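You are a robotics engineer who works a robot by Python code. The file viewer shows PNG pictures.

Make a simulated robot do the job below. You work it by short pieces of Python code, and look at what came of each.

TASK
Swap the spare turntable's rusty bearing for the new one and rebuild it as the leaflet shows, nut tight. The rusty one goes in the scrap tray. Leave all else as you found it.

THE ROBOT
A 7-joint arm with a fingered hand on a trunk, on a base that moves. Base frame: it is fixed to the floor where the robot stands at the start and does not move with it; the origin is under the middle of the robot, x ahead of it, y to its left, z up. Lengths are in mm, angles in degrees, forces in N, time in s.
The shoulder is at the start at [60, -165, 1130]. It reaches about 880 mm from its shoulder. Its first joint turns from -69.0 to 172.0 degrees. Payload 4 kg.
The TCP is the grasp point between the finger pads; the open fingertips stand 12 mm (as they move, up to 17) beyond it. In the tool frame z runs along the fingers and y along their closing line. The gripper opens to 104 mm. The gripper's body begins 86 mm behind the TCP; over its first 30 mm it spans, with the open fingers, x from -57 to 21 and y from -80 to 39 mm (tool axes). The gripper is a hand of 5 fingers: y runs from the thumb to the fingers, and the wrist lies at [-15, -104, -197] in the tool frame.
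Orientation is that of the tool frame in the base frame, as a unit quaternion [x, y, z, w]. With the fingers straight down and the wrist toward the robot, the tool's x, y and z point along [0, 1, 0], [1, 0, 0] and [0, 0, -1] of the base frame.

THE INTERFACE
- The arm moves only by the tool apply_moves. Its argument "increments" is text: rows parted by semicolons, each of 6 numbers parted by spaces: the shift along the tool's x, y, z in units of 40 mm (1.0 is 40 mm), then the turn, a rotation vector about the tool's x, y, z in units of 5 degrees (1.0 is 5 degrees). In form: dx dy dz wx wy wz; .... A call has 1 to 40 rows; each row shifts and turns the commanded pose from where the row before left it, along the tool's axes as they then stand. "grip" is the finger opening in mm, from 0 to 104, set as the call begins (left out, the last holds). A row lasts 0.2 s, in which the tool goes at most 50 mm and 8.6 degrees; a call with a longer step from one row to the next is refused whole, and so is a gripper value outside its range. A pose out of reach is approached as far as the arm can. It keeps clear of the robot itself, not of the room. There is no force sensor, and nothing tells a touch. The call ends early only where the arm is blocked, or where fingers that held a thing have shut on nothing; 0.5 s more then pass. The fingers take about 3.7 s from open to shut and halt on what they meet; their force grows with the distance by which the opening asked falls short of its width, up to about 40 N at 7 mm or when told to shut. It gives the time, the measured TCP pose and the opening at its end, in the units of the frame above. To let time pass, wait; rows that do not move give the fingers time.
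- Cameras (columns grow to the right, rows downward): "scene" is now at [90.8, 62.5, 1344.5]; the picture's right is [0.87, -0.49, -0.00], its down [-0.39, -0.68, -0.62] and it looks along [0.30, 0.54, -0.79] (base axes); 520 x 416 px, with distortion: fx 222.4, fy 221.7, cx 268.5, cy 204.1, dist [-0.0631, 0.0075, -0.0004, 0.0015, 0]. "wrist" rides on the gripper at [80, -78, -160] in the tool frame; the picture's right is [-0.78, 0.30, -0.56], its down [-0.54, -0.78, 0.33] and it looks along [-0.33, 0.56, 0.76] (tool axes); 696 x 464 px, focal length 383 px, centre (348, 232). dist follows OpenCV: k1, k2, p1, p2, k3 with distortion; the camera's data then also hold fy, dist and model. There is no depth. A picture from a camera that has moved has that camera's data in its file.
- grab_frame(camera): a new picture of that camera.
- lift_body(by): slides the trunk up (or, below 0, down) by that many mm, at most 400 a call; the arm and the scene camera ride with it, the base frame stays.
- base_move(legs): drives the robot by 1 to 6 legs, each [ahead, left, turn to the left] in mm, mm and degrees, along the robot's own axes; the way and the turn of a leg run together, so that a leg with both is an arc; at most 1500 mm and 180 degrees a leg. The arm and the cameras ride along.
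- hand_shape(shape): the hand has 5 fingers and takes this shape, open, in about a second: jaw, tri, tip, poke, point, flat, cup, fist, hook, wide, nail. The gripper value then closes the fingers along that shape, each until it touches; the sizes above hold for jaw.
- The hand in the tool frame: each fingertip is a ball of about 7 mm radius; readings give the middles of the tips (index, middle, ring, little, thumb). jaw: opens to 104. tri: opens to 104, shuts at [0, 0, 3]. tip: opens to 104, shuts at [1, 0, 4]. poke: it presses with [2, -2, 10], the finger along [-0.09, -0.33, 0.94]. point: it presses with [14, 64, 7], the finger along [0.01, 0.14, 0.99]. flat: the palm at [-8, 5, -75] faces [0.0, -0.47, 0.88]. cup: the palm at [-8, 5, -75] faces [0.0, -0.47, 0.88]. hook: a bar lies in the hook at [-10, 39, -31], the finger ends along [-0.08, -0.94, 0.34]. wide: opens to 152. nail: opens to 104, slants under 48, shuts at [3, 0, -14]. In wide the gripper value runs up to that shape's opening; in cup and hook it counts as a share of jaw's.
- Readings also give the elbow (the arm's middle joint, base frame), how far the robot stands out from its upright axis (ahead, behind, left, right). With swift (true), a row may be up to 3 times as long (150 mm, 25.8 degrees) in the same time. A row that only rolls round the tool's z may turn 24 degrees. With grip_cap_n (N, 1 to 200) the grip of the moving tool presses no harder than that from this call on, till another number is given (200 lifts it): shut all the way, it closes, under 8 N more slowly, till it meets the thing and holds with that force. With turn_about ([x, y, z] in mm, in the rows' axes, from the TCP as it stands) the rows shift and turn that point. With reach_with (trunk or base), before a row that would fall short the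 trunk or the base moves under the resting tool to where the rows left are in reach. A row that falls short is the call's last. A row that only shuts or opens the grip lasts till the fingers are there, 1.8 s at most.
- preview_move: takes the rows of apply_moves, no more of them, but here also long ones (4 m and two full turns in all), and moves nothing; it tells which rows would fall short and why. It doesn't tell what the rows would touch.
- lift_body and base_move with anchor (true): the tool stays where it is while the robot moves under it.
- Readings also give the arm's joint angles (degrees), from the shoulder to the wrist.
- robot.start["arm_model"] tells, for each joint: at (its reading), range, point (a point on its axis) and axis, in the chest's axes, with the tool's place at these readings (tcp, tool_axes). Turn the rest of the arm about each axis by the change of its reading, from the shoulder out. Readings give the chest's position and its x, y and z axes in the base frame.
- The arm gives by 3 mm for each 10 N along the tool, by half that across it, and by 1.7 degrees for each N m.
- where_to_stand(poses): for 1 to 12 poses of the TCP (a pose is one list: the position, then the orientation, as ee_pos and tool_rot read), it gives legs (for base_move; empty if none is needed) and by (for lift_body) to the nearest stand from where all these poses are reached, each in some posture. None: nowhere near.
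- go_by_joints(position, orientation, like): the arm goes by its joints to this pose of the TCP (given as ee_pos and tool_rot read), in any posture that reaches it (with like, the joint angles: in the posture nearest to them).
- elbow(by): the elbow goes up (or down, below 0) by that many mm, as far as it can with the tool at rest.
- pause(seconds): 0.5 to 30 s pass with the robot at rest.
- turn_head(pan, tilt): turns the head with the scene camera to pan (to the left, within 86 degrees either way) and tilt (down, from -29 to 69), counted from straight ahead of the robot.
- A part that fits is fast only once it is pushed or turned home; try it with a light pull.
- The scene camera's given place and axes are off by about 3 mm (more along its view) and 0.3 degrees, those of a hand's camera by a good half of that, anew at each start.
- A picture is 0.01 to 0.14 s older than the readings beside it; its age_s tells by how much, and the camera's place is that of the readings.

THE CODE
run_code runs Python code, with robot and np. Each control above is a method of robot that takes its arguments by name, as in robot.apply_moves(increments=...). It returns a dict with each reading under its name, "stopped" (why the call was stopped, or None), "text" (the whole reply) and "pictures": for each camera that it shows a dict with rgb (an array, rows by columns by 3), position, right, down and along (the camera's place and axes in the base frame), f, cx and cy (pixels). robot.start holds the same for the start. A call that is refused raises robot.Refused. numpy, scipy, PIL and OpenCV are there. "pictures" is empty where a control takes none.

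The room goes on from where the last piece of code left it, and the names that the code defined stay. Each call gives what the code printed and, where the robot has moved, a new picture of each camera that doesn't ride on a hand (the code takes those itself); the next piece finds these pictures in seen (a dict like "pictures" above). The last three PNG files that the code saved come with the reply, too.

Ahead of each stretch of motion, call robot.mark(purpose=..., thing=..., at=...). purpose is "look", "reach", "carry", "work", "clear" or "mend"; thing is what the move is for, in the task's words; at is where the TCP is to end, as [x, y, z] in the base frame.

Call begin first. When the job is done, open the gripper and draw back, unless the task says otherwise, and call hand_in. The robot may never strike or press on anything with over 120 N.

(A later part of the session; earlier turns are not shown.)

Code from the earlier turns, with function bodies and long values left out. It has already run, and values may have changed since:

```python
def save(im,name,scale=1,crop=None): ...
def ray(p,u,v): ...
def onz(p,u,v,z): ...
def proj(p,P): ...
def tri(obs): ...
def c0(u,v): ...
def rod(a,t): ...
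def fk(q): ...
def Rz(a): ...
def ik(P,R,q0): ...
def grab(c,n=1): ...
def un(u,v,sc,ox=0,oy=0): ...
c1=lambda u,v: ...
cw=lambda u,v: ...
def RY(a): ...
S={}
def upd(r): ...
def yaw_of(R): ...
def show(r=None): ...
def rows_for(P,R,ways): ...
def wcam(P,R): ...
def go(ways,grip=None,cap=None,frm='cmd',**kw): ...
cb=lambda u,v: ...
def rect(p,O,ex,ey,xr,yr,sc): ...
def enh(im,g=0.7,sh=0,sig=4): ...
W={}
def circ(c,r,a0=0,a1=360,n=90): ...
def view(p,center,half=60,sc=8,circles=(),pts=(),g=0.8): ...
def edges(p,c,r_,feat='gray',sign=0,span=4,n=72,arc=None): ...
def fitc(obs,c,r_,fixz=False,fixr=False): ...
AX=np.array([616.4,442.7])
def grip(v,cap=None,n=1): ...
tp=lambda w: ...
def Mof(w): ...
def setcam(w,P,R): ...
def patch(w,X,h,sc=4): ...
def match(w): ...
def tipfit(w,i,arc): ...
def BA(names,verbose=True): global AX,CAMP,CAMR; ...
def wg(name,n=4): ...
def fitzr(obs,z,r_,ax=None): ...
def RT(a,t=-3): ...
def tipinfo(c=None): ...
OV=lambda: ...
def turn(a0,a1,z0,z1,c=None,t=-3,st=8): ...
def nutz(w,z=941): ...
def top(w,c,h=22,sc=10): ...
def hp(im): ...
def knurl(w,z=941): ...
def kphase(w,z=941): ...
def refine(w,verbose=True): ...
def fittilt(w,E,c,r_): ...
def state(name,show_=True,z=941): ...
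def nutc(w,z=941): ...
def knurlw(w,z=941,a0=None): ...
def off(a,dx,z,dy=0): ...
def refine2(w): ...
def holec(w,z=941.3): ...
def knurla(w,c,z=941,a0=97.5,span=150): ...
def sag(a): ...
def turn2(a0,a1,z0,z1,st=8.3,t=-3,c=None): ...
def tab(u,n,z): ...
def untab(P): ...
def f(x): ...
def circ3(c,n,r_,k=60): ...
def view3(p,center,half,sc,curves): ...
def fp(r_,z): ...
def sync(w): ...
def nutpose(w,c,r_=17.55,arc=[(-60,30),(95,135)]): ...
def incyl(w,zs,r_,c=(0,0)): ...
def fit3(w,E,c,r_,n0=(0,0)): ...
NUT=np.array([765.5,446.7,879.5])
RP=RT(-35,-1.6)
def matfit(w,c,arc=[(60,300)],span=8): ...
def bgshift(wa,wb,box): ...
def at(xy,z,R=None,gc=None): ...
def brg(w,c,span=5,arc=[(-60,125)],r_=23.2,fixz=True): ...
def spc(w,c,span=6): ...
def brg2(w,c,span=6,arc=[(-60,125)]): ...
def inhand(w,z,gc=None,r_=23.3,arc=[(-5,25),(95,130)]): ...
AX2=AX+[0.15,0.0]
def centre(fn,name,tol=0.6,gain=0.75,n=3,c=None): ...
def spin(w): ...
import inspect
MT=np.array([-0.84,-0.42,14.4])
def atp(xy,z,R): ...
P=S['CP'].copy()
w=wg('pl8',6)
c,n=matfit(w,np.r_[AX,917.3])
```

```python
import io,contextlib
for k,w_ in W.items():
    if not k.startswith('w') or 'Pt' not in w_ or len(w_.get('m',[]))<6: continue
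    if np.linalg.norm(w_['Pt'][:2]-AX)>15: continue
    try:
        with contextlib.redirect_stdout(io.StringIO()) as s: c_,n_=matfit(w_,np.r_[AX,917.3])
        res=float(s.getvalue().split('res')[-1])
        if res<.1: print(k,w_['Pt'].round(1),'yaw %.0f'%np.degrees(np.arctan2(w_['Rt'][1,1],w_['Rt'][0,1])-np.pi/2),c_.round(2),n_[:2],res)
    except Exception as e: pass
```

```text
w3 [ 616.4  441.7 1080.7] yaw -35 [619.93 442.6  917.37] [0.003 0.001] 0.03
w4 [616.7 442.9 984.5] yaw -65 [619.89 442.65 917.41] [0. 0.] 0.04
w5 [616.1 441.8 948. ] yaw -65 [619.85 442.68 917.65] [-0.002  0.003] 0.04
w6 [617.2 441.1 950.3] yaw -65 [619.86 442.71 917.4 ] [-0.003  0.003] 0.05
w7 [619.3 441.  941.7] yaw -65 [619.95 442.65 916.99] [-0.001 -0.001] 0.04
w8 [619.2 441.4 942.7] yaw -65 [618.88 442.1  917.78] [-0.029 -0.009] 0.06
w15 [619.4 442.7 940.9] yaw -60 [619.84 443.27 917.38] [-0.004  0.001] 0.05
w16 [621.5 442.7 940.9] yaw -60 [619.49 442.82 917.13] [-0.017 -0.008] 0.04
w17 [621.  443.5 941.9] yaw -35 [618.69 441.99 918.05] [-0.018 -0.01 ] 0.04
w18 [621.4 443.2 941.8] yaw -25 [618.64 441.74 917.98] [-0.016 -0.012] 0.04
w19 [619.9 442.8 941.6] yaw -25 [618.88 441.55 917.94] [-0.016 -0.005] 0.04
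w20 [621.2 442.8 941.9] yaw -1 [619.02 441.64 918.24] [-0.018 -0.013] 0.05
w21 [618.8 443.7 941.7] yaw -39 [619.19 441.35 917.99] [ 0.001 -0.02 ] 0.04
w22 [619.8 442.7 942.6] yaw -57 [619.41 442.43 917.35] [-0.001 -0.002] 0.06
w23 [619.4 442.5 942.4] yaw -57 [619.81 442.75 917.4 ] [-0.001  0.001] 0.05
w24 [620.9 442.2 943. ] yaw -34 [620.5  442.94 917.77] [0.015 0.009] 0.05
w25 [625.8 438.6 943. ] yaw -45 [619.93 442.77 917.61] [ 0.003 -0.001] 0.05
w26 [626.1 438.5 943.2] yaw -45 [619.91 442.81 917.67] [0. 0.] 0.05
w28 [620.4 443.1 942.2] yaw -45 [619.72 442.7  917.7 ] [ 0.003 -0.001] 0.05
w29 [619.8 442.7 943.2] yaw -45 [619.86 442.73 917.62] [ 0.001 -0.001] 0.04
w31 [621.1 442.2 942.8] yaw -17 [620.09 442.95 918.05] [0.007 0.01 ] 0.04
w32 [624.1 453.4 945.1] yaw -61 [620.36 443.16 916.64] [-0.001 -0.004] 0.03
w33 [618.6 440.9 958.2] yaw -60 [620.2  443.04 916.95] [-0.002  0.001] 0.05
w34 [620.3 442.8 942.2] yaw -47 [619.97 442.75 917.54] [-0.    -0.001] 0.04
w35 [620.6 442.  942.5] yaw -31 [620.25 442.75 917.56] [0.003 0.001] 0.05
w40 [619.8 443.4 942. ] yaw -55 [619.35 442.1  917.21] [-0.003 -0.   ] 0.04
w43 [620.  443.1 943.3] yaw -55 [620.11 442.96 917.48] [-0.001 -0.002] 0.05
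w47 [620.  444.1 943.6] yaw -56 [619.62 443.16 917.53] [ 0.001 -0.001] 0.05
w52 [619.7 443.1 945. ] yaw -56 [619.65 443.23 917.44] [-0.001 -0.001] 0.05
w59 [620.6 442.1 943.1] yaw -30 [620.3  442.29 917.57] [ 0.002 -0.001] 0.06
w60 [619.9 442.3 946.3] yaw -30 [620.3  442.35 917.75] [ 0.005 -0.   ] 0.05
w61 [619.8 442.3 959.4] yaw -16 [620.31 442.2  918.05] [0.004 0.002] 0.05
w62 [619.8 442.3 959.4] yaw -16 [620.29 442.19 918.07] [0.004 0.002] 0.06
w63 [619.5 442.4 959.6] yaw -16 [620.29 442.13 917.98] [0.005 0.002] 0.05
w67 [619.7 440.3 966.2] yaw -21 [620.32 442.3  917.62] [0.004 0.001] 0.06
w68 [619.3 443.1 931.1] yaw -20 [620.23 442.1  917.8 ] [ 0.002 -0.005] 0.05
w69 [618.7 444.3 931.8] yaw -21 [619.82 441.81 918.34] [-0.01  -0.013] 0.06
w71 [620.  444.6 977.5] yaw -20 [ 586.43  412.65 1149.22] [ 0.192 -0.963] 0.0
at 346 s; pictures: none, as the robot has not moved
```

```python
robot.mark(purpose='reach',thing='nut',at=[765.5,446.7,878.3])
RN=RT(-20,0)
go([(at([700,445],958,RN,(0,0)),RT(-28,-.8),25),(at([755,446.5],945,RN,(0,0)),RN,22),(at(NUT,920,RN,(0,0)),RN,14),(at(NUT,900,RN,(0,0)),RN,8)],grip=45)
w=wg('n0',6);refine(w)
def nutc(w,c,span=6,arc=[(-70,125)]):
    for sp in (span,2.5):
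        E=edges(w,c,17.6,'yellow',-1,sp,n=120,arc=arc);x=fitc([(w,E)],c,17.6,fixz=True,fixr=True);c=np.r_[x[0][:2],c[2]]
    y=fitc([(w,E)],c,17.6,fixr=True)
    print('   nut',c,x[1:],'tool',w['Rt'].T@(c-w['Pt']),'free z',y);return c
c=nutc(w,NUT)
save(view3(w,c,80,6,[circ(c,17.6),circ(c-[0,0,10],17.9),circ(c-[0,0,31],12),circ(c,4.5)]),'a.png');save(enh(w['rgb'],.8),'b.png',1.5)
```

```text
t 348.8 pos [763.7, 446.3, 897.9] yaw -19.9 z [0.002, -0.0, -1.0] open 44.6 q [79.7, 74.6, -109.9, 132.3, 27.3, -70.3, 96.1] stopped None
   err [-1.8 -0.4 -2.1] [-0.01 -0.11  0.13]
   refined [765.458 446.568 898.454] [ 1.758  0.268  0.554  0.07  -0.046 -0.089] 3 px rms 0.06
   nut [766.95 447.77 879.5 ] (0.06, 66) tool [-1.323  1.31  18.96 ] free z (array([766.98, 447.8 , 879.45,  17.6 ]), 0.06, 66)
view origin 243 230 sc 6
at 349 s; pictures: scene, a.png, b.png
```

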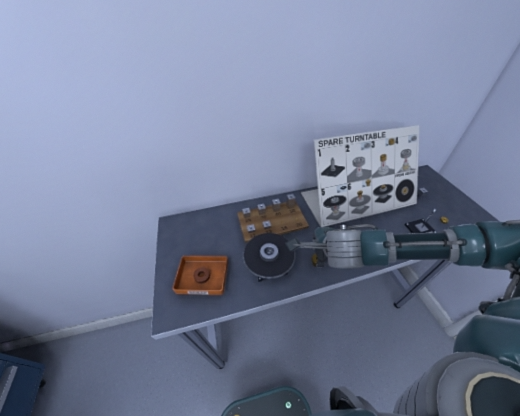

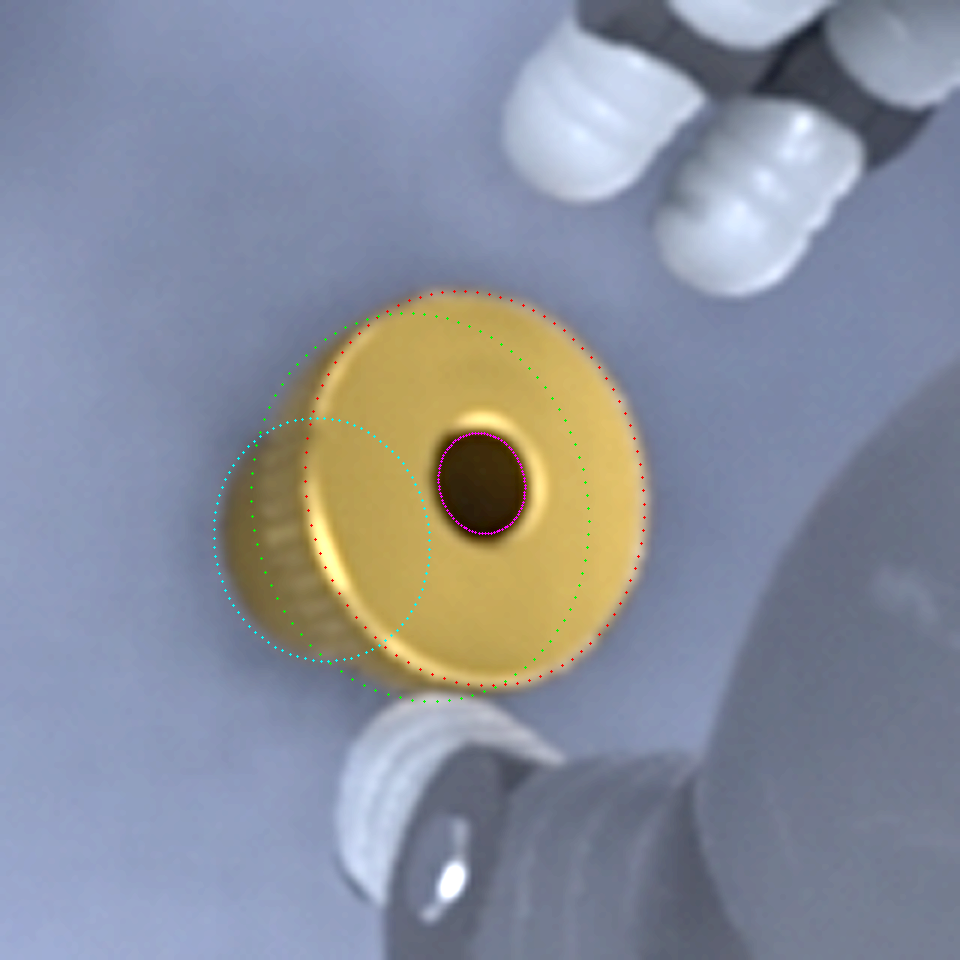

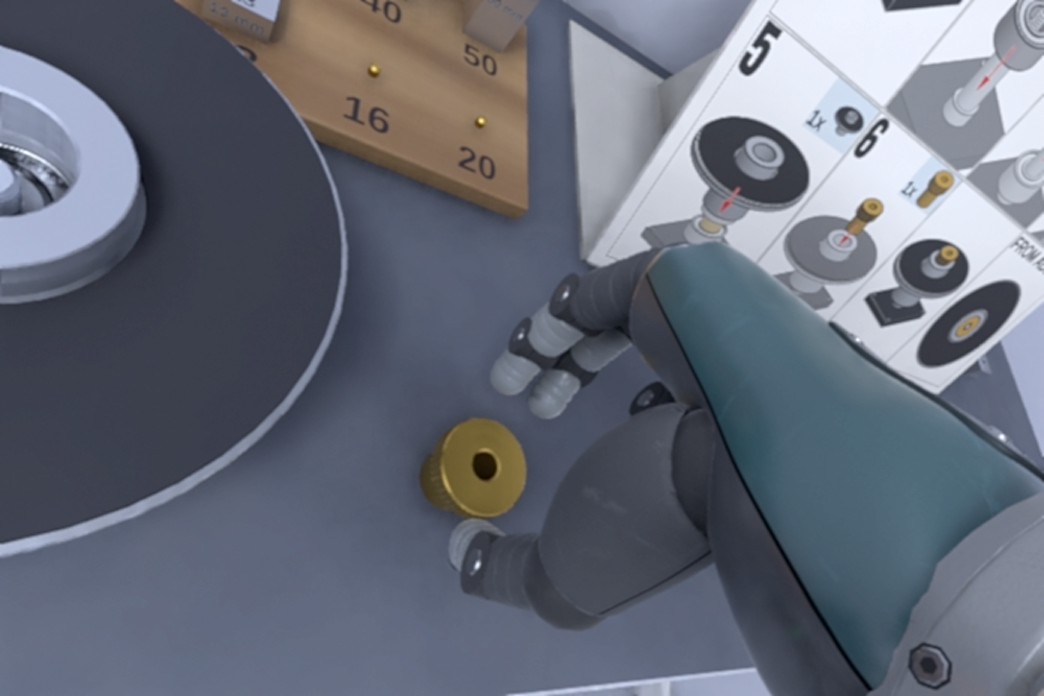

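```python
NUT=c.copy()
for k in ['w60','w61','w62','w63','w64','w65','w66']:
    w_=W[k];print(k,w_['Pt'],w_['Rt'][:,2],w_['tips'][[0,1,4]].tolist())
    try: nutc(w_,w_['Pt']+w_['Rt']@[0,-1,-1.2])
    except Exception as e: print(e)
```

```text
w60 [619.865 442.301 946.331] [ 0.001 -0.    -1.   ] [[9.7, 20.8, 4.6], [-9.1, 20.7, 4.1], [-0.6, -24.6, 3.0]]
   nut [619.91  442.31  947.531] (0.08, 66) tool [-0.035  0.03  -1.2  ] free z (array([618.49, 441.94, 949.27,  17.6 ]), 0.1, 66)
w61 [619.811 442.265 959.438] [ 0.002 -0.005 -1.   ] [[9.7, 20.8, 4.6], [-8.8, 22.2, 4.3], [-0.4, -23.7, 3.0]]
   nut [618.21  439.93  960.642] (0.19, 66) tool [ 0.91  -2.684 -1.196] free z (array([619.49, 440.62, 958.88,  17.6 ]), 0.16, 66)
w62 [619.802 442.266 959.439] [ 0.002 -0.005 -1.   ] [[9.7, 20.8, 4.6], [-8.8, 22.2, 4.3], [-0.4, -23.7, 3.0]]
   nut [618.22  439.91  960.643] (0.2, 66) tool [ 0.887 -2.7   -1.196] free z (array([619.54, 440.63, 958.83,  17.6 ]), 0.18, 66)
w63 [619.55 442.36 959.59] [ 0.001 -0.004 -1.   ] [[9.7, 20.8, 4.6], [-8.5, 20.0, 4.1], [0.4, -24.3, 2.9]]
   nut [617.56  440.25  960.794] (0.18, 66) tool [ 1.346 -2.572 -1.197] free z (array([618.8 , 440.91, 959.08,  17.6 ]), 0.14, 66)
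w64 [767.178 450.779 903.713] [ 0.001  0.002 -1.   ] [[9.7, 20.8, 4.6], [-8.5, 20.0, 4.1], [0.4, -24.3, 2.9]]
   nut [764.91  448.58  904.912] (0.25, 66) tool [ 1.592 -2.727 -1.203] free z (array([768.02, 450.35, 900.54,  17.6 ]), 0.13, 66)
w65 [765.945 448.126 881.088] [ 0.003  0.002 -1.   ] [[9.7, 20.8, 4.6], [-8.8, 22.0, 3.6], [0.4, -24.3, 2.9]]
   nut [764.77  446.52  882.285] (0.21, 66) tool [ 0.695 -1.861 -1.204] free z (array([766.63, 447.57, 879.71,  17.6 ]), 0.14, 66)
w66 [765.712 448.4   879.329] [ 0.001  0.002 -1.   ] [[8.9, 29.9, 4.1], [-8.7, 30.3, 4.6], [-0.5, -30.9, 2.9]]
   nut [766.17  447.1   880.527] (0.08, 66) tool [-0.79  -1.127 -1.2  ] free z (array([766.67, 447.39, 879.83,  17.6 ]), 0.07, 66)
at 349 s; pictures: none, as the robot has not moved
```

```python
ims=[]
for k in ['w60','w63','w64','w65']:
    w_=W[k];ims.append(view3(w_,w_['Pt']+w_['Rt']@[0,0,8],75,4,incyl(w_,[-1.2,8.8,29.8],[17.6,17.9,12])))
save(np.vstack([np.hstack(ims[:2]),np.hstack(ims[2:])]),'a.png')
```

```text
view origin 256 232 sc 4
view origin 256 232 sc 4
view origin 256 232 sc 4
view origin 256 232 sc 4
at 349 s; pictures: a.png
```

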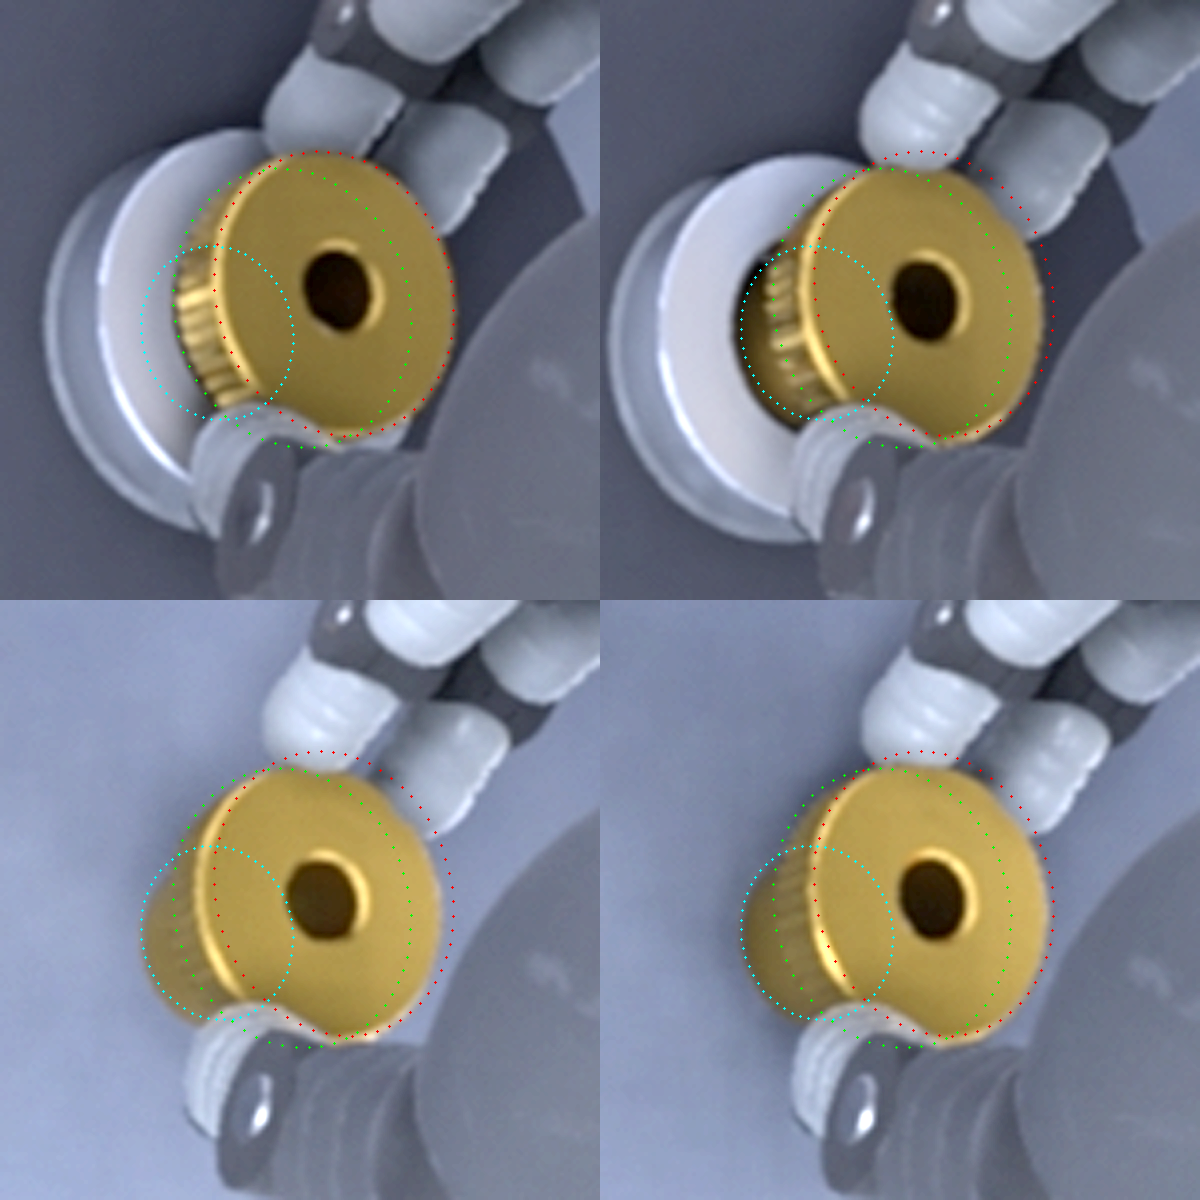

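```python
tgt=NUT-RN@np.array([0,-0.3,-1.2]);d=tgt-w['Pt'];print(d)
P=S['CP']+d+[0,0,-.3]
go([(P+[0,0,12],RN,5),(P,RN,3)])
w=wg('n1',6);refine(w);c=nutc(w,NUT);print(w['tips'])
save(view3(w,c,80,6,[circ(c,17.6),circ(c-[0,0,10],17.9),circ(c-[0,0,31],12),circ(c,4.5)]),'a.png')
```

```text
[  1.521   1.5   -20.154]
t 350.5 pos [767.3, 446.6, 881.7] yaw -20.0 z [0.004, -0.0, -1.0] open 44.6 q [77.1, 73.7, -110.6, 130.2, 24.4, -68.4, 97.7] stopped None
   err [ 0.3 -1.6  2.2] [-0.01 -0.23  0.01]
   refined [768.638 446.754 880.39 ] [ 1.338  0.154 -1.31  -0.081 -0.058 -0.021] 3 px rms 0.11
   nut [767.35 447.55 879.5 ] (0.06, 66) tool [1.361 0.672 0.882] free z (array([766.84, 447.13, 880.31,  17.6 ]), 0.06, 66)
[[  9.2  29.7   4.1]
 [ -9.4  29.9   4.2]
 [-24.9  -7.2 -54.8]
 [-37.   -8.  -61.8]
 [  0.2 -29.7   2.4]]
view origin 257 222 sc 6
at 350 s; pictures: scene, a.png
```

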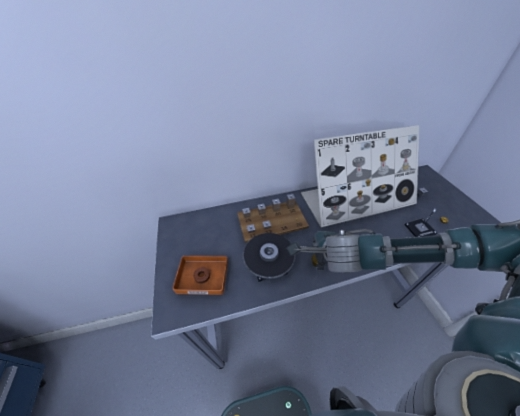

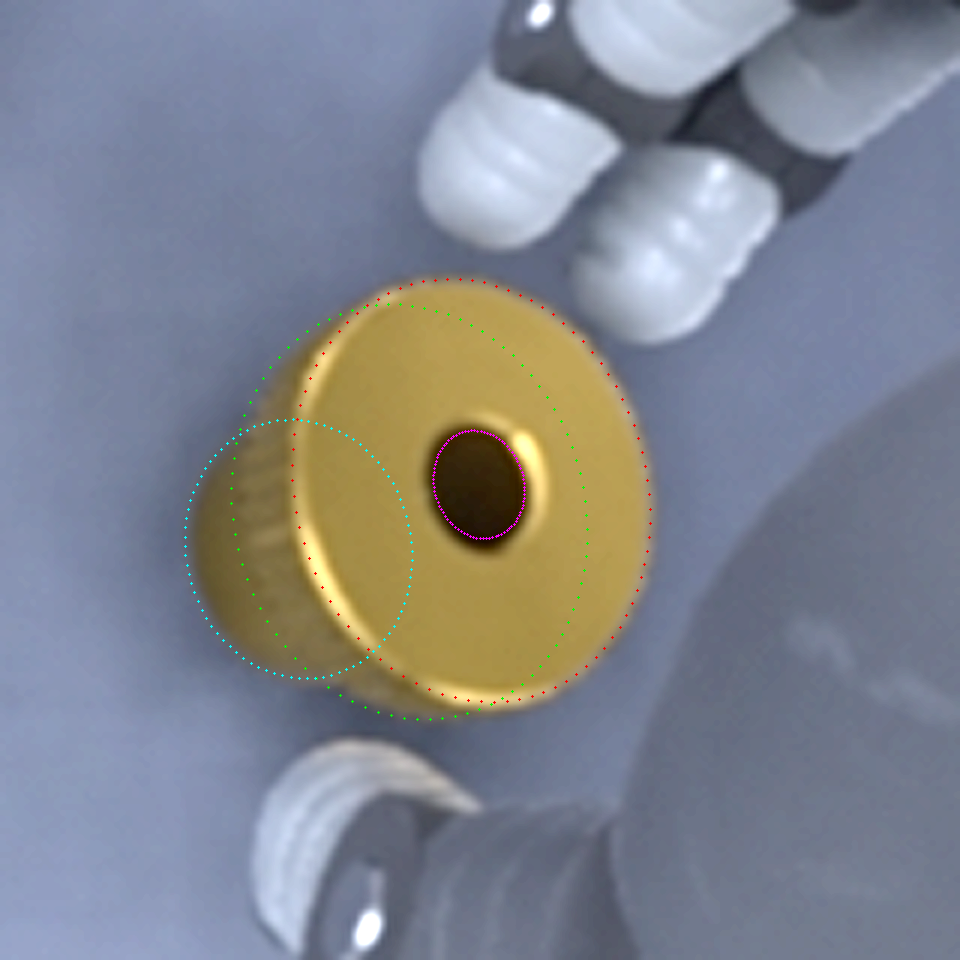

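```python
go([(S['CP']+RN@np.array([1.1,.5,1.8]),RN,1.2)])
w=wg('n2',6);refine(w);c=nutc(w,NUT+[0,0,.2])
t=w['Rt'].T@(c-w['Pt'])
if abs(t[0])<1.2 and abs(t[1])<1.2 and -2.6<t[2]<-0.3:
    grip(0,6)
    w=wg('n3',6);refine(w);c=nutc(w,c)
save(view3(w,c,80,6,[circ(c,17.6),circ(c-[0,0,10],17.9),circ(c-[0,0,30],12),circ(c,4.5)]),'a.png')
```

```text
t 350.9 pos [765.9, 447.5, 877.6] yaw -19.9 z [0.002, -0.0, -1.0] open 44.6 q [76.9, 73.3, -110.6, 130.0, 24.2, -68.4, 97.9] stopped None
   err [-0.1 -1.3 -0.1] [-0.01 -0.11  0.13]
   refined [767.017 447.926 877.869] [ 1.117  0.426  0.269  0.03  -0.036 -0.069] 3 px rms 0.06
   nut [766.78 447.51 879.7 ] (0.07, 66) tool [ 0.193 -0.435 -1.832] free z (array([766.5 , 447.26, 880.15,  17.6 ]), 0.07, 66)
t 352.4 pos [766.4, 447.3, 877.9] yaw -19.9 z [0.002, -0.0, -1.0] open 29.2 q [76.8, 73.3, -110.6, 129.9, 24.1, -68.4, 98.0] stopped None
   tips [[8.5, 20.0, 4.0], [-9.3, 21.4, 3.7], [-23.8, -7.2, -60.3], [-36.7, -9.1, -65.7], [-0.6, -23.8, 3.0]] err [ 0.4 -1.5  0.2]
   refined [766.923 447.577 877.545] [ 0.523  0.277 -0.355 -0.032 -0.045 -0.052] 3 px rms 0.08
   nut [766.96 447.65 879.7 ] (0.11, 66) tool [-0.036  0.075 -2.155] free z (array([767.12, 447.77, 879.47,  17.6 ]), 0.11, 66)
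view origin 262 224 sc 6
at 352 s; pictures: scene, a.png
```

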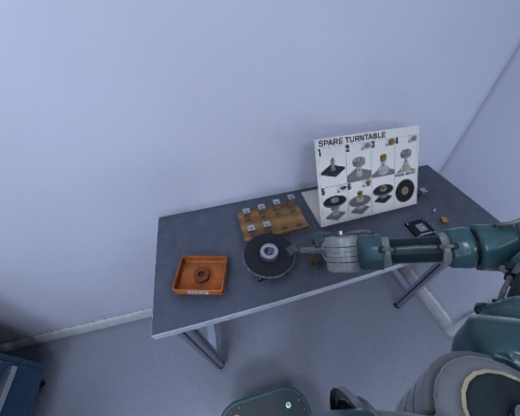

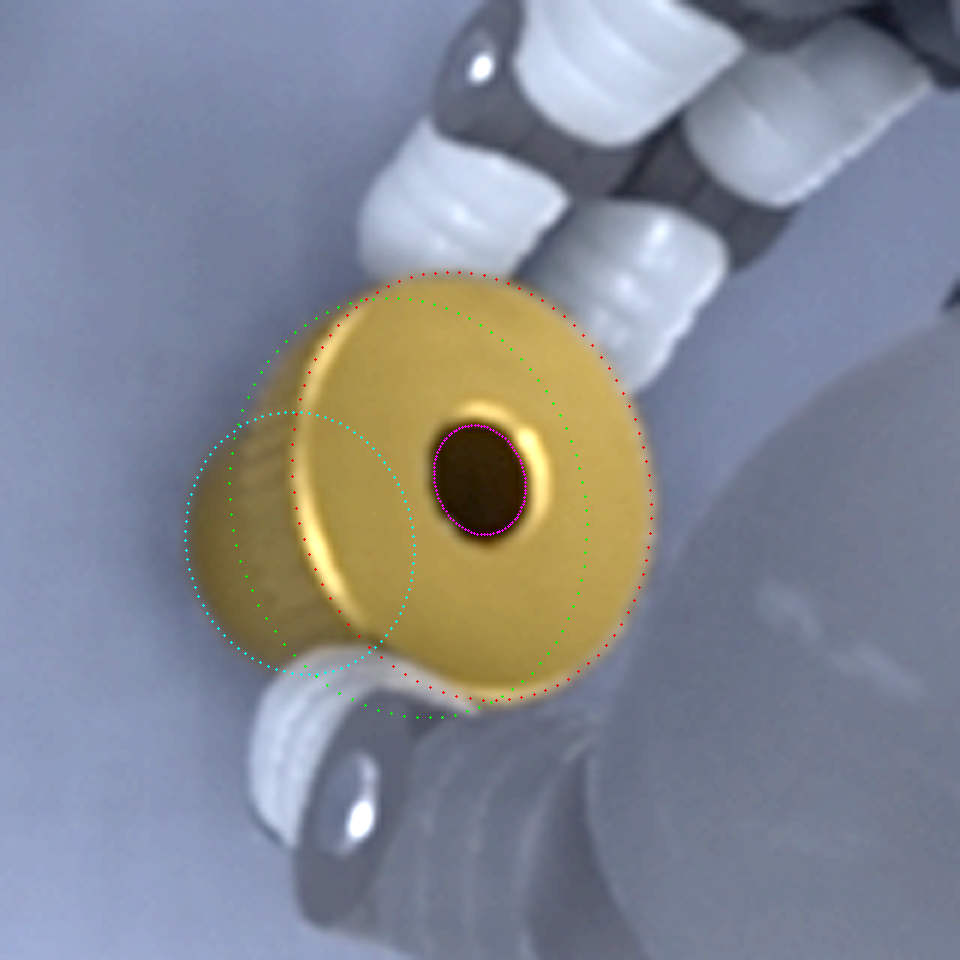

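```python
robot.mark(purpose='carry',thing='nut',at=[619.9,442.7,946])
go([(S['CP']+[0,0,8],RN,3)])
w=wg('n4',4);refine(w);c=nutc(w,w['Pt']+w['Rt']@[0,0,-2])
ims=[]
for k in ['n3','n4']:
    w_=W[k];ims.append(view3(w_,w_['Pt']+w_['Rt']@[0,0,8],62,5,incyl(w_,[-2,8,28],[17.6,17.9,12])))
save(np.hstack(ims),'a.png')
```

```text
t 353.5 pos [764.8, 447.0, 885.4] yaw -19.9 z [0.002, -0.0, -1.0] open 29.3 q [80.6, 73.6, -113.1, 130.8, 25.6, -68.8, 97.9] stopped None
   err [-1.2 -1.8 -0.3] [-0.01 -0.11  0.13]
   refined [766.467 447.834 885.162] [ 1.667  0.834 -0.238 -0.038 -0.047 -0.074] 3 px rms 0.11
   nut [766.69  447.95  887.162] (0.11, 66) tool [-0.217  0.135 -1.999] free z (array([766.47, 447.77, 887.5 ,  17.6 ]), 0.12, 66)
view origin 269 245 sc 5
view origin 269 245 sc 5
at 354 s; pictures: scene, a.png
```

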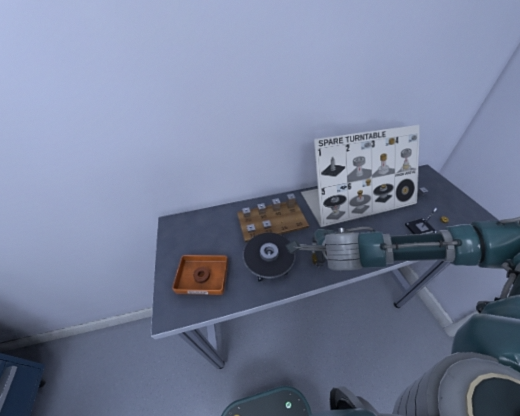

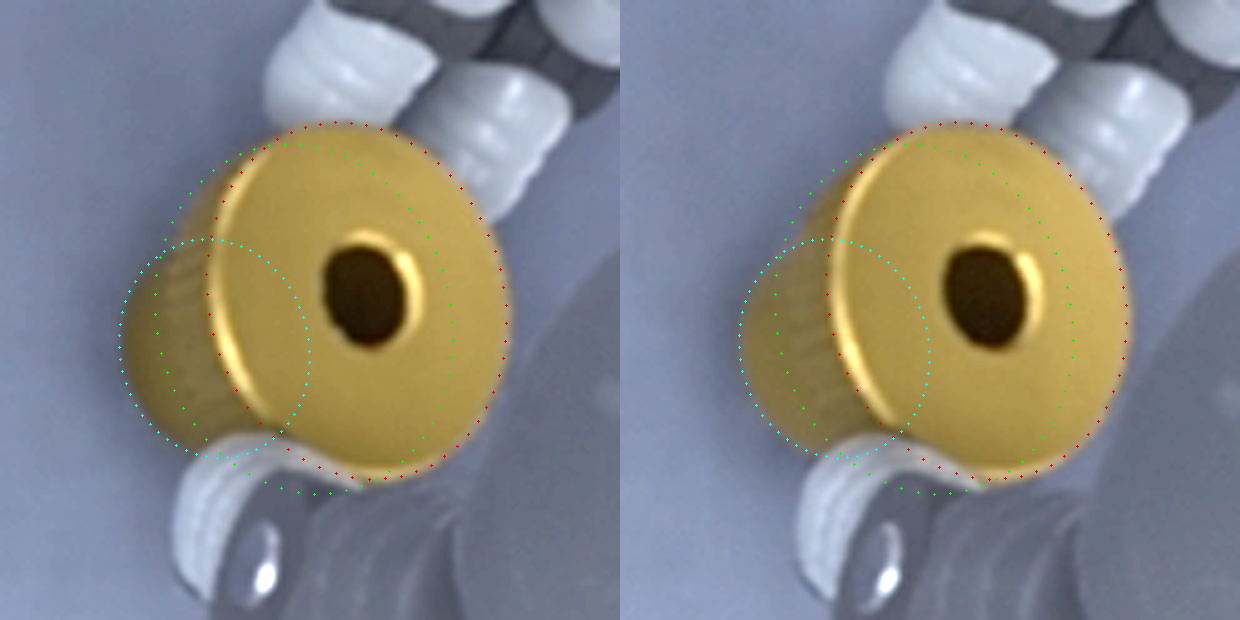

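```python
sync(w)
RN=RT(-16,0)
go([([764,447.5,925],RT(-20,0),12),([745,447,968],RT(-19,0),16),([700,445.5,976],RT(-18,0),20),([632,443.5,975],RN,20),([AX2[0]+1.2,AX2[1]+1,971],RN,7),([AX2[0]+1.2,AX2[1]+1,963],RN,4)])
w=wg('n5',6);refine(w);c=nutc(w,w['Pt']+w['Rt']@[0,0,-2]);print('off',c[:2]-AX2);matfit(w,np.r_[AX,917.8])
save(view3(w,w['Pt']+w['Rt']@[0,0,14],80,6,incyl(w,[-2,8,28],[17.6,17.9,12])+[circ([*AX,930.8],14)]),'a.png')
```

```text
t 357.5 pos [620.9, 443.4, 964.7] yaw -16.0 z [0.002, -0.002, -1.0] open 28.4 q [88.9, 49.2, -104.2, 131.3, 42.9, -87.1, 103.8] stopped None
   err [-0.4 -0.3  1.7] [-0.12 -0.11  0.02]
   refined [621.176 443.13  964.573] [ 0.276 -0.27  -0.127 -0.043  0.029 -0.028] 8 px rms 0.10
   nut [621.71  442.77  966.573] (0.14, 66) tool [-0.545 -0.352 -1.998] free z (array([620.91, 442.03, 967.86,  17.6 ]), 0.15, 66)
off [1.643 0.077]
   centre [620.221 442.082 918.175] tilt 0.1 tool [ 1.    -0.944 46.399] [-0.003 -0.002 -1.   ] res 0.06
view origin 245 229 sc 6
at 358 s; pictures: scene, a.png
```

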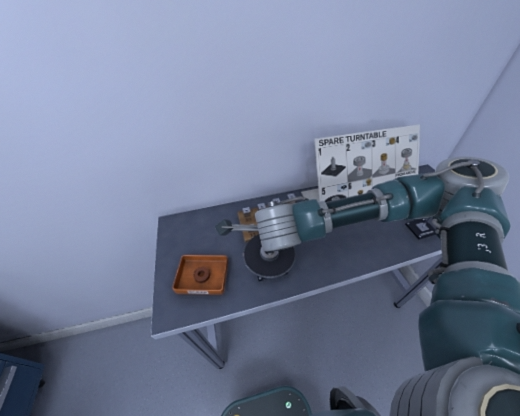

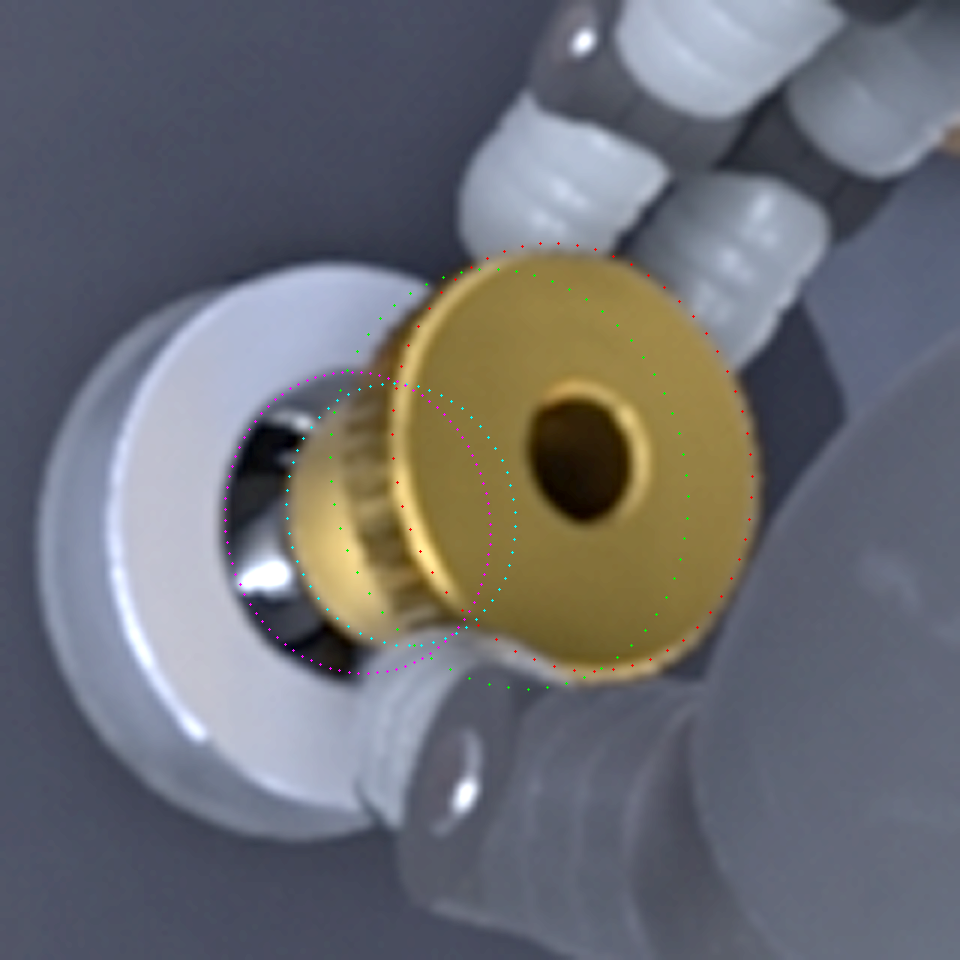

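```python
P=S['CP']+[-1.2,-.6,0]
go([(P+[0,0,-3],RN,1.5),(P+[0,0,-13.5],RN,2.5)])
w=wg('n6',6);refine(w);c=nutc(w,w['Pt']+w['Rt']@[0,0,-2]);m,_=matfit(w,np.r_[AX,917.8]);print('off',c[:2]-m[:2])
save(view3(w,w['Pt']+w['Rt']@[0,0,14],80,6,incyl(w,[-2,8,28],[17.6,17.9,12])+[circ([*m[:2],930.8],14)]),'a.png')
```

```text
t 359.6 pos [617.0, 442.8, 949.1] yaw -16.0 z [0.002, -0.002, -1.0] open 28.3 q [86.9, 48.3, -105.0, 130.3, 40.6, -86.6, 104.8] stopped None
   err [-3.1 -0.3 -0.4] [-0.12 -0.11  0.02]
   refined [617.789 442.94  949.406] [ 0.789  0.14   0.306 -0.038  0.    -0.034] 8 px rms 0.12
   nut [618.37  442.56  951.406] (0.15, 66) tool [-0.595 -0.37  -1.998] free z (array([618.02, 442.24, 951.96,  17.6 ]), 0.15, 66)
   centre [620.121 442.189 918.051] tilt 0.1 tool [-2.287 -0.61  31.361] [-0.003 -0.001 -1.   ] res 0.05
off [-1.751  0.371]
view origin 245 229 sc 6
at 360 s; pictures: scene, a.png
```

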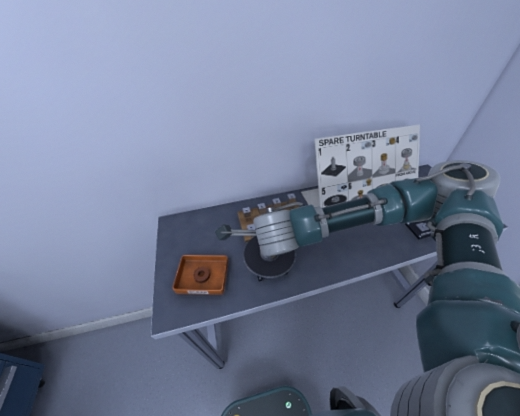

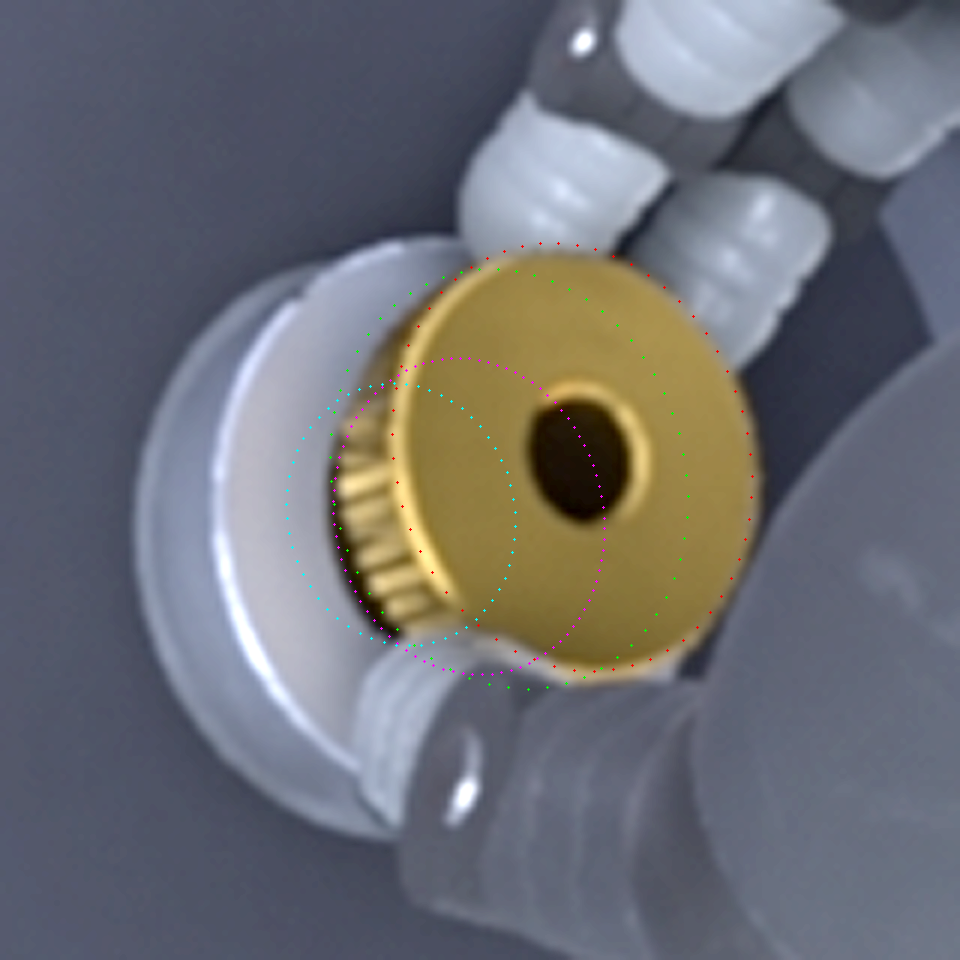

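```python
for i in range(3):
    d=m[:2]-c[:2]
    if np.linalg.norm(d)<.65:break
    go([(S['CP']+np.r_[d*.6,0],RN,.7)])
    w=wg('n7',6);refine(w);c=nutc(w,w['Pt']+w['Rt']@[0,0,-2.2]);m,_=matfit(w,np.r_[AX,917.8]);print('off',c[:2]-m[:2])
```

```text
t 360.1 pos [618.5, 443.5, 949.2] yaw -16.0 z [-0.0, -0.002, -1.0] open 28.4 q [86.9, 48.6, -105.0, 130.3, 40.5, -86.4, 104.6] stopped None
   err [-2.6  0.6 -0.3] [-0.11  0.    0.02]
   refined [619.495 443.29  949.23 ] [ 0.995 -0.21   0.03  -0.034 -0.03  -0.043] 7 px rms 0.09
   nut [619.76 442.97 951.43] (0.12, 66) tool [-0.274 -0.319 -2.199] free z (array([619.31, 442.55, 952.16,  17.6 ]), 0.1, 66)
   centre [620.229 442.06  918.058] tilt 0.1 tool [-0.747 -1.131 31.175] [-0.003 -0.001 -1.   ] res 0.04
off [-0.469  0.91 ]
t 360.9 pos [618.8, 442.4, 948.9] yaw -16.0 z [0.002, -0.002, -1.0] open 28.6 q [86.8, 48.6, -105.1, 130.4, 40.4, -86.4, 104.6] stopped None
   err [-2.6  0.1 -0.6] [-0.12 -0.11  0.02]
   refined [619.918 442.69  948.946] [ 1.118  0.29   0.046 -0.043  0.014 -0.041] 7 px rms 0.09
   nut [620.06  442.46  951.146] (0.11, 66) tool [-0.152 -0.232 -2.199] free z (array([619.48, 441.93, 952.08,  17.6 ]), 0.11, 66)
   centre [620.136 441.954 918.276] tilt 0.1 tool [-0.182 -0.647 30.672] [-0.003 -0.002 -1.   ] res 0.05
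off [-0.076  0.506]
at 361 s; pictures: scene
```

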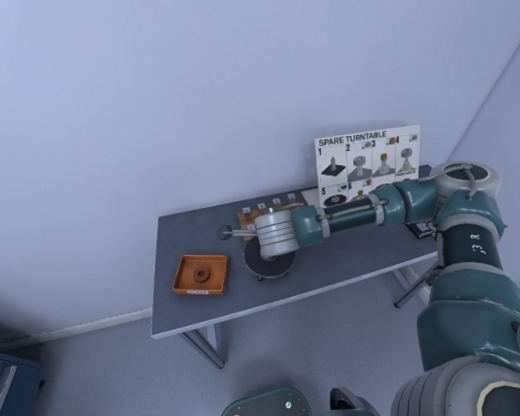

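```python
go([(S['CP']+[0,0,-4.6],RN,1.0)])
w=wg('n8',6);refine(w);c=nutc(w,w['Pt']+w['Rt']@[0,0,-2.5]);m,_=matfit(w,np.r_[AX,917.8]);print('off',c[:2]-m[:2]);nutz(w,947.3);print(w['tips'])
save(view3(w,w['Pt']+w['Rt']@[0,0,14],80,6,incyl(w,[-2,8,28],[17.6,17.9,12])+[circ([*m[:2],930.8],14)]),'a.png')
for k in ['w5','w6','w25','w26','w33','w52','w59','w60']:
    print(k);nutz(W[k],947 if k in('w59','w60','w52') else 941)
```

```text
t 362.2 pos [618.9, 442.2, 945.9] yaw -16.0 z [0.0, 0.002, -1.0] open 28.7 q [86.4, 48.6, -105.2, 130.4, 39.7, -86.3, 104.8] stopped None
   err [-2.5 -0.1  1. ] [ 0.11 -0.    0.02]
   refined [619.583 442.327 946.158] [ 0.683  0.127  0.258 -0.021  0.    -0.001] 7 px rms 0.13
   nut [619.15  441.28  948.658] (0.12, 66) tool [ 0.408 -1.053 -2.502] free z (array([619.37, 441.49, 948.29,  17.6 ]), 0.12, 66)
   centre [620.173 442.208 917.561] tilt 0.1 tool [-0.593 -0.152 28.597] [-0.002  0.001 -1.   ] res 0.05
off [-1.023 -0.928]
   mat (array([620.17, 442.24, 917.59,  72.84]), 0.07, 37) nut (array([619.22, 441.34, 948.55,  17.6 ]), 0.12, 37)
   nut over mat 29.08 side [ 0.01 -0.01]
[[  9.4  20.2   3.1]
 [ -9.6  21.2   4.2]
 [-24.6  -4.2 -66. ]
 [-37.3  -5.7 -70.2]
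 [  0.1 -23.4   2.7]]
view origin 245 229 sc 6
w5
   mat (array([619.83, 442.66, 917.6 ,  72.84]), 0.05, 41) nut (array([620.28, 442.69, 940.99,  17.6 ]), 0.12, 37)
   nut over mat 23.99 side [0.06 0.17]
w6
   mat (array([619.82, 442.71, 917.37,  72.84]), 0.03, 39) nut (array([617.26, 443.6 , 944.39,  17.6 ]), 0.28, 27)
   nut over mat 22.92 side [-0.01 -0.03]
w25
   mat (array([619.99, 442.85, 917.42,  72.84]), 0.04, 35) nut (array([620.28, 442.57, 940.66,  17.6 ]), 0.08, 37)
   nut over mat 23.64 side [ 0.02 -0.3 ]
w26
   mat (array([619.94, 442.86, 917.53,  72.84]), 0.05, 35) nut (array([618.32, 442.33, 942.69,  17.6 ]), 0.18, 37)
   nut over mat 22.71 side [ 0.03 -0.43]
w33
   mat (array([620.17, 443.04, 916.99,  72.84]), 0.05, 41) nut (array([621.52, 442.24, 938.52,  17.6 ]), 0.13, 37)
   nut over mat 23.96 side [-0.11 -0.38]
w52
   mat (array([619.64, 443.26, 917.5 ,  72.84]), 0.04, 35) nut (array([620.21, 442.64, 945.82,  17.6 ]), 0.06, 37)
   nut over mat 29.20 side [-0.08 -0.52]
w59
   mat (array([620.31, 442.31, 917.53,  72.84]), 0.05, 37) nut (array([617.27, 441.51, 950.69,  17.6 ]), 0.07, 37)
   nut over mat 28.70 side [ 0.01 -0.03]
w60
   mat (array([620.35, 442.39, 917.65,  72.84]), 0.06, 37) nut (array([618.26, 441.83, 949.54,  17.6 ]), 0.08, 37)
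   nut over mat 28.77 side [ 0.01 -0.05]
at 362 s; pictures: scene, a.png
```

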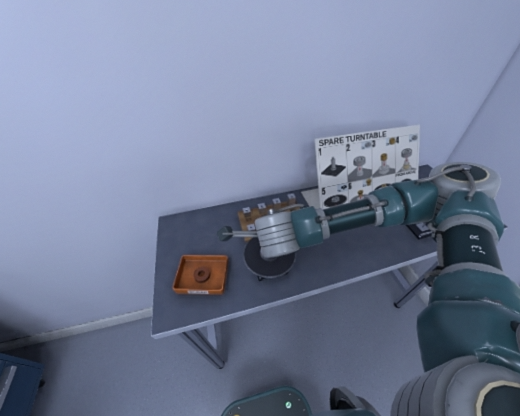

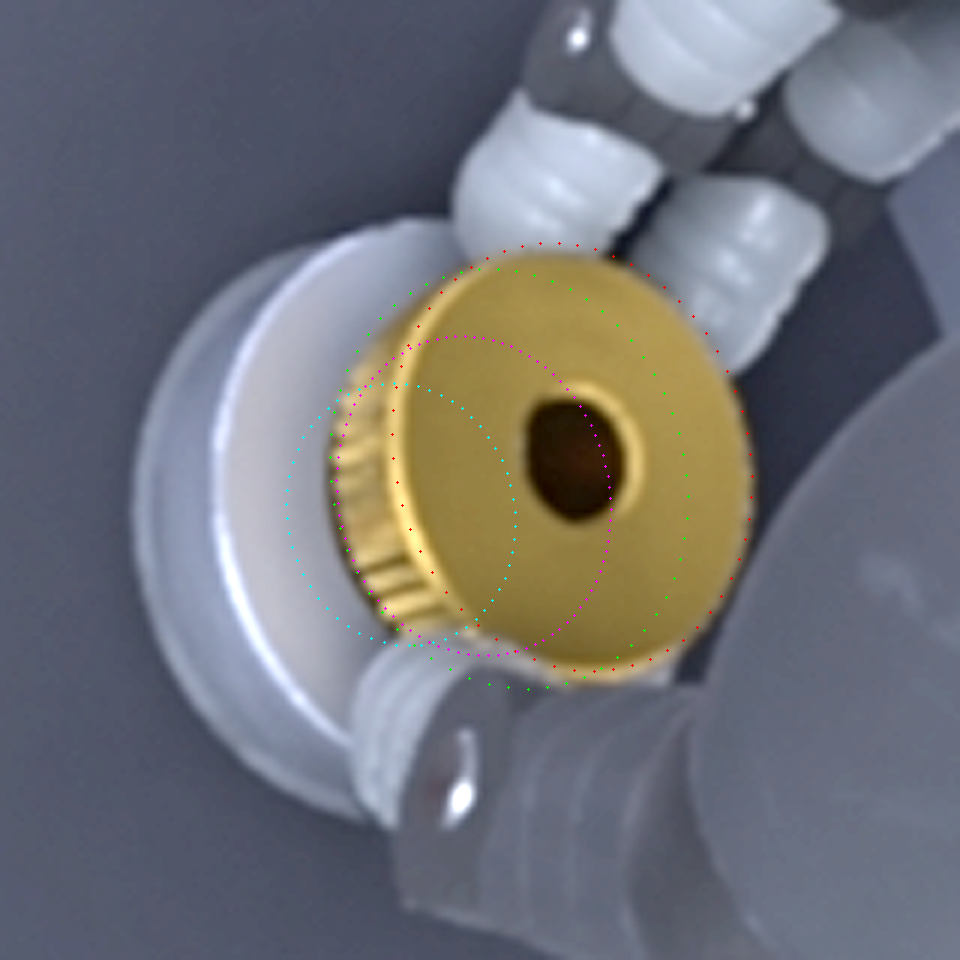

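```python
robot.mark(purpose='work',thing='nut',at=[619.9,442.7,945.5])
print(S['CP']-w['Pt'])
S['CP']=w['Pt']+[.5,0,-.3]
go(turn(-16,-68,945.8,945.6,t=0,st=7.5))
w=state('n9',z=946.8);nutz(w,946.8)
save(view3(w,w['Pt']+w['Rt']@[0,0,14],80,6,[circ([*AX,946.8],17.6),circ([*AX,936.8],17.9)]),'a.png')
```

```text
[ 1.816 -0.003 -1.258]
t 364.0 pos [619.7, 443.5, 945.9] yaw -67.9 z [0.0, 0.0, -1.0] open 26.8 q [87.6, 32.4, -105.2, 115.9, 63.8, -109.3, 152.3] stopped None
   err [-0.2  0.8  0.3] [0.   0.   0.06]
   refined [619.513 442.749 945.315] [-0.187 -0.751 -0.585 -0.009  0.111  0.044] 11 px rms 0.08
   tips r,z [(22.1, 942.2), (22.9, 941.1), (24.2, 941.6)] [[9.4, 20.2, 3.1], [-9.6, 21.2, 4.2], [0.1, -23.9, 3.8]] hand 6.7 world 5.8 amp 2.7
   nut (array([947.04,  17.65]), 0.15, 38) mat (array([620.01, 442.73, 917.72]), array([0.09, 0.07]), 0.05)
   mat (array([620.05, 442.75, 917.54,  72.84]), 0.04, 36) nut (array([619.03, 442.67, 948.16,  17.6 ]), 0.11, 38)
   nut over mat 29.19 side [-0.04 -0.24]
view origin 245 229 sc 6
at 364 s; pictures: scene, a.png
```

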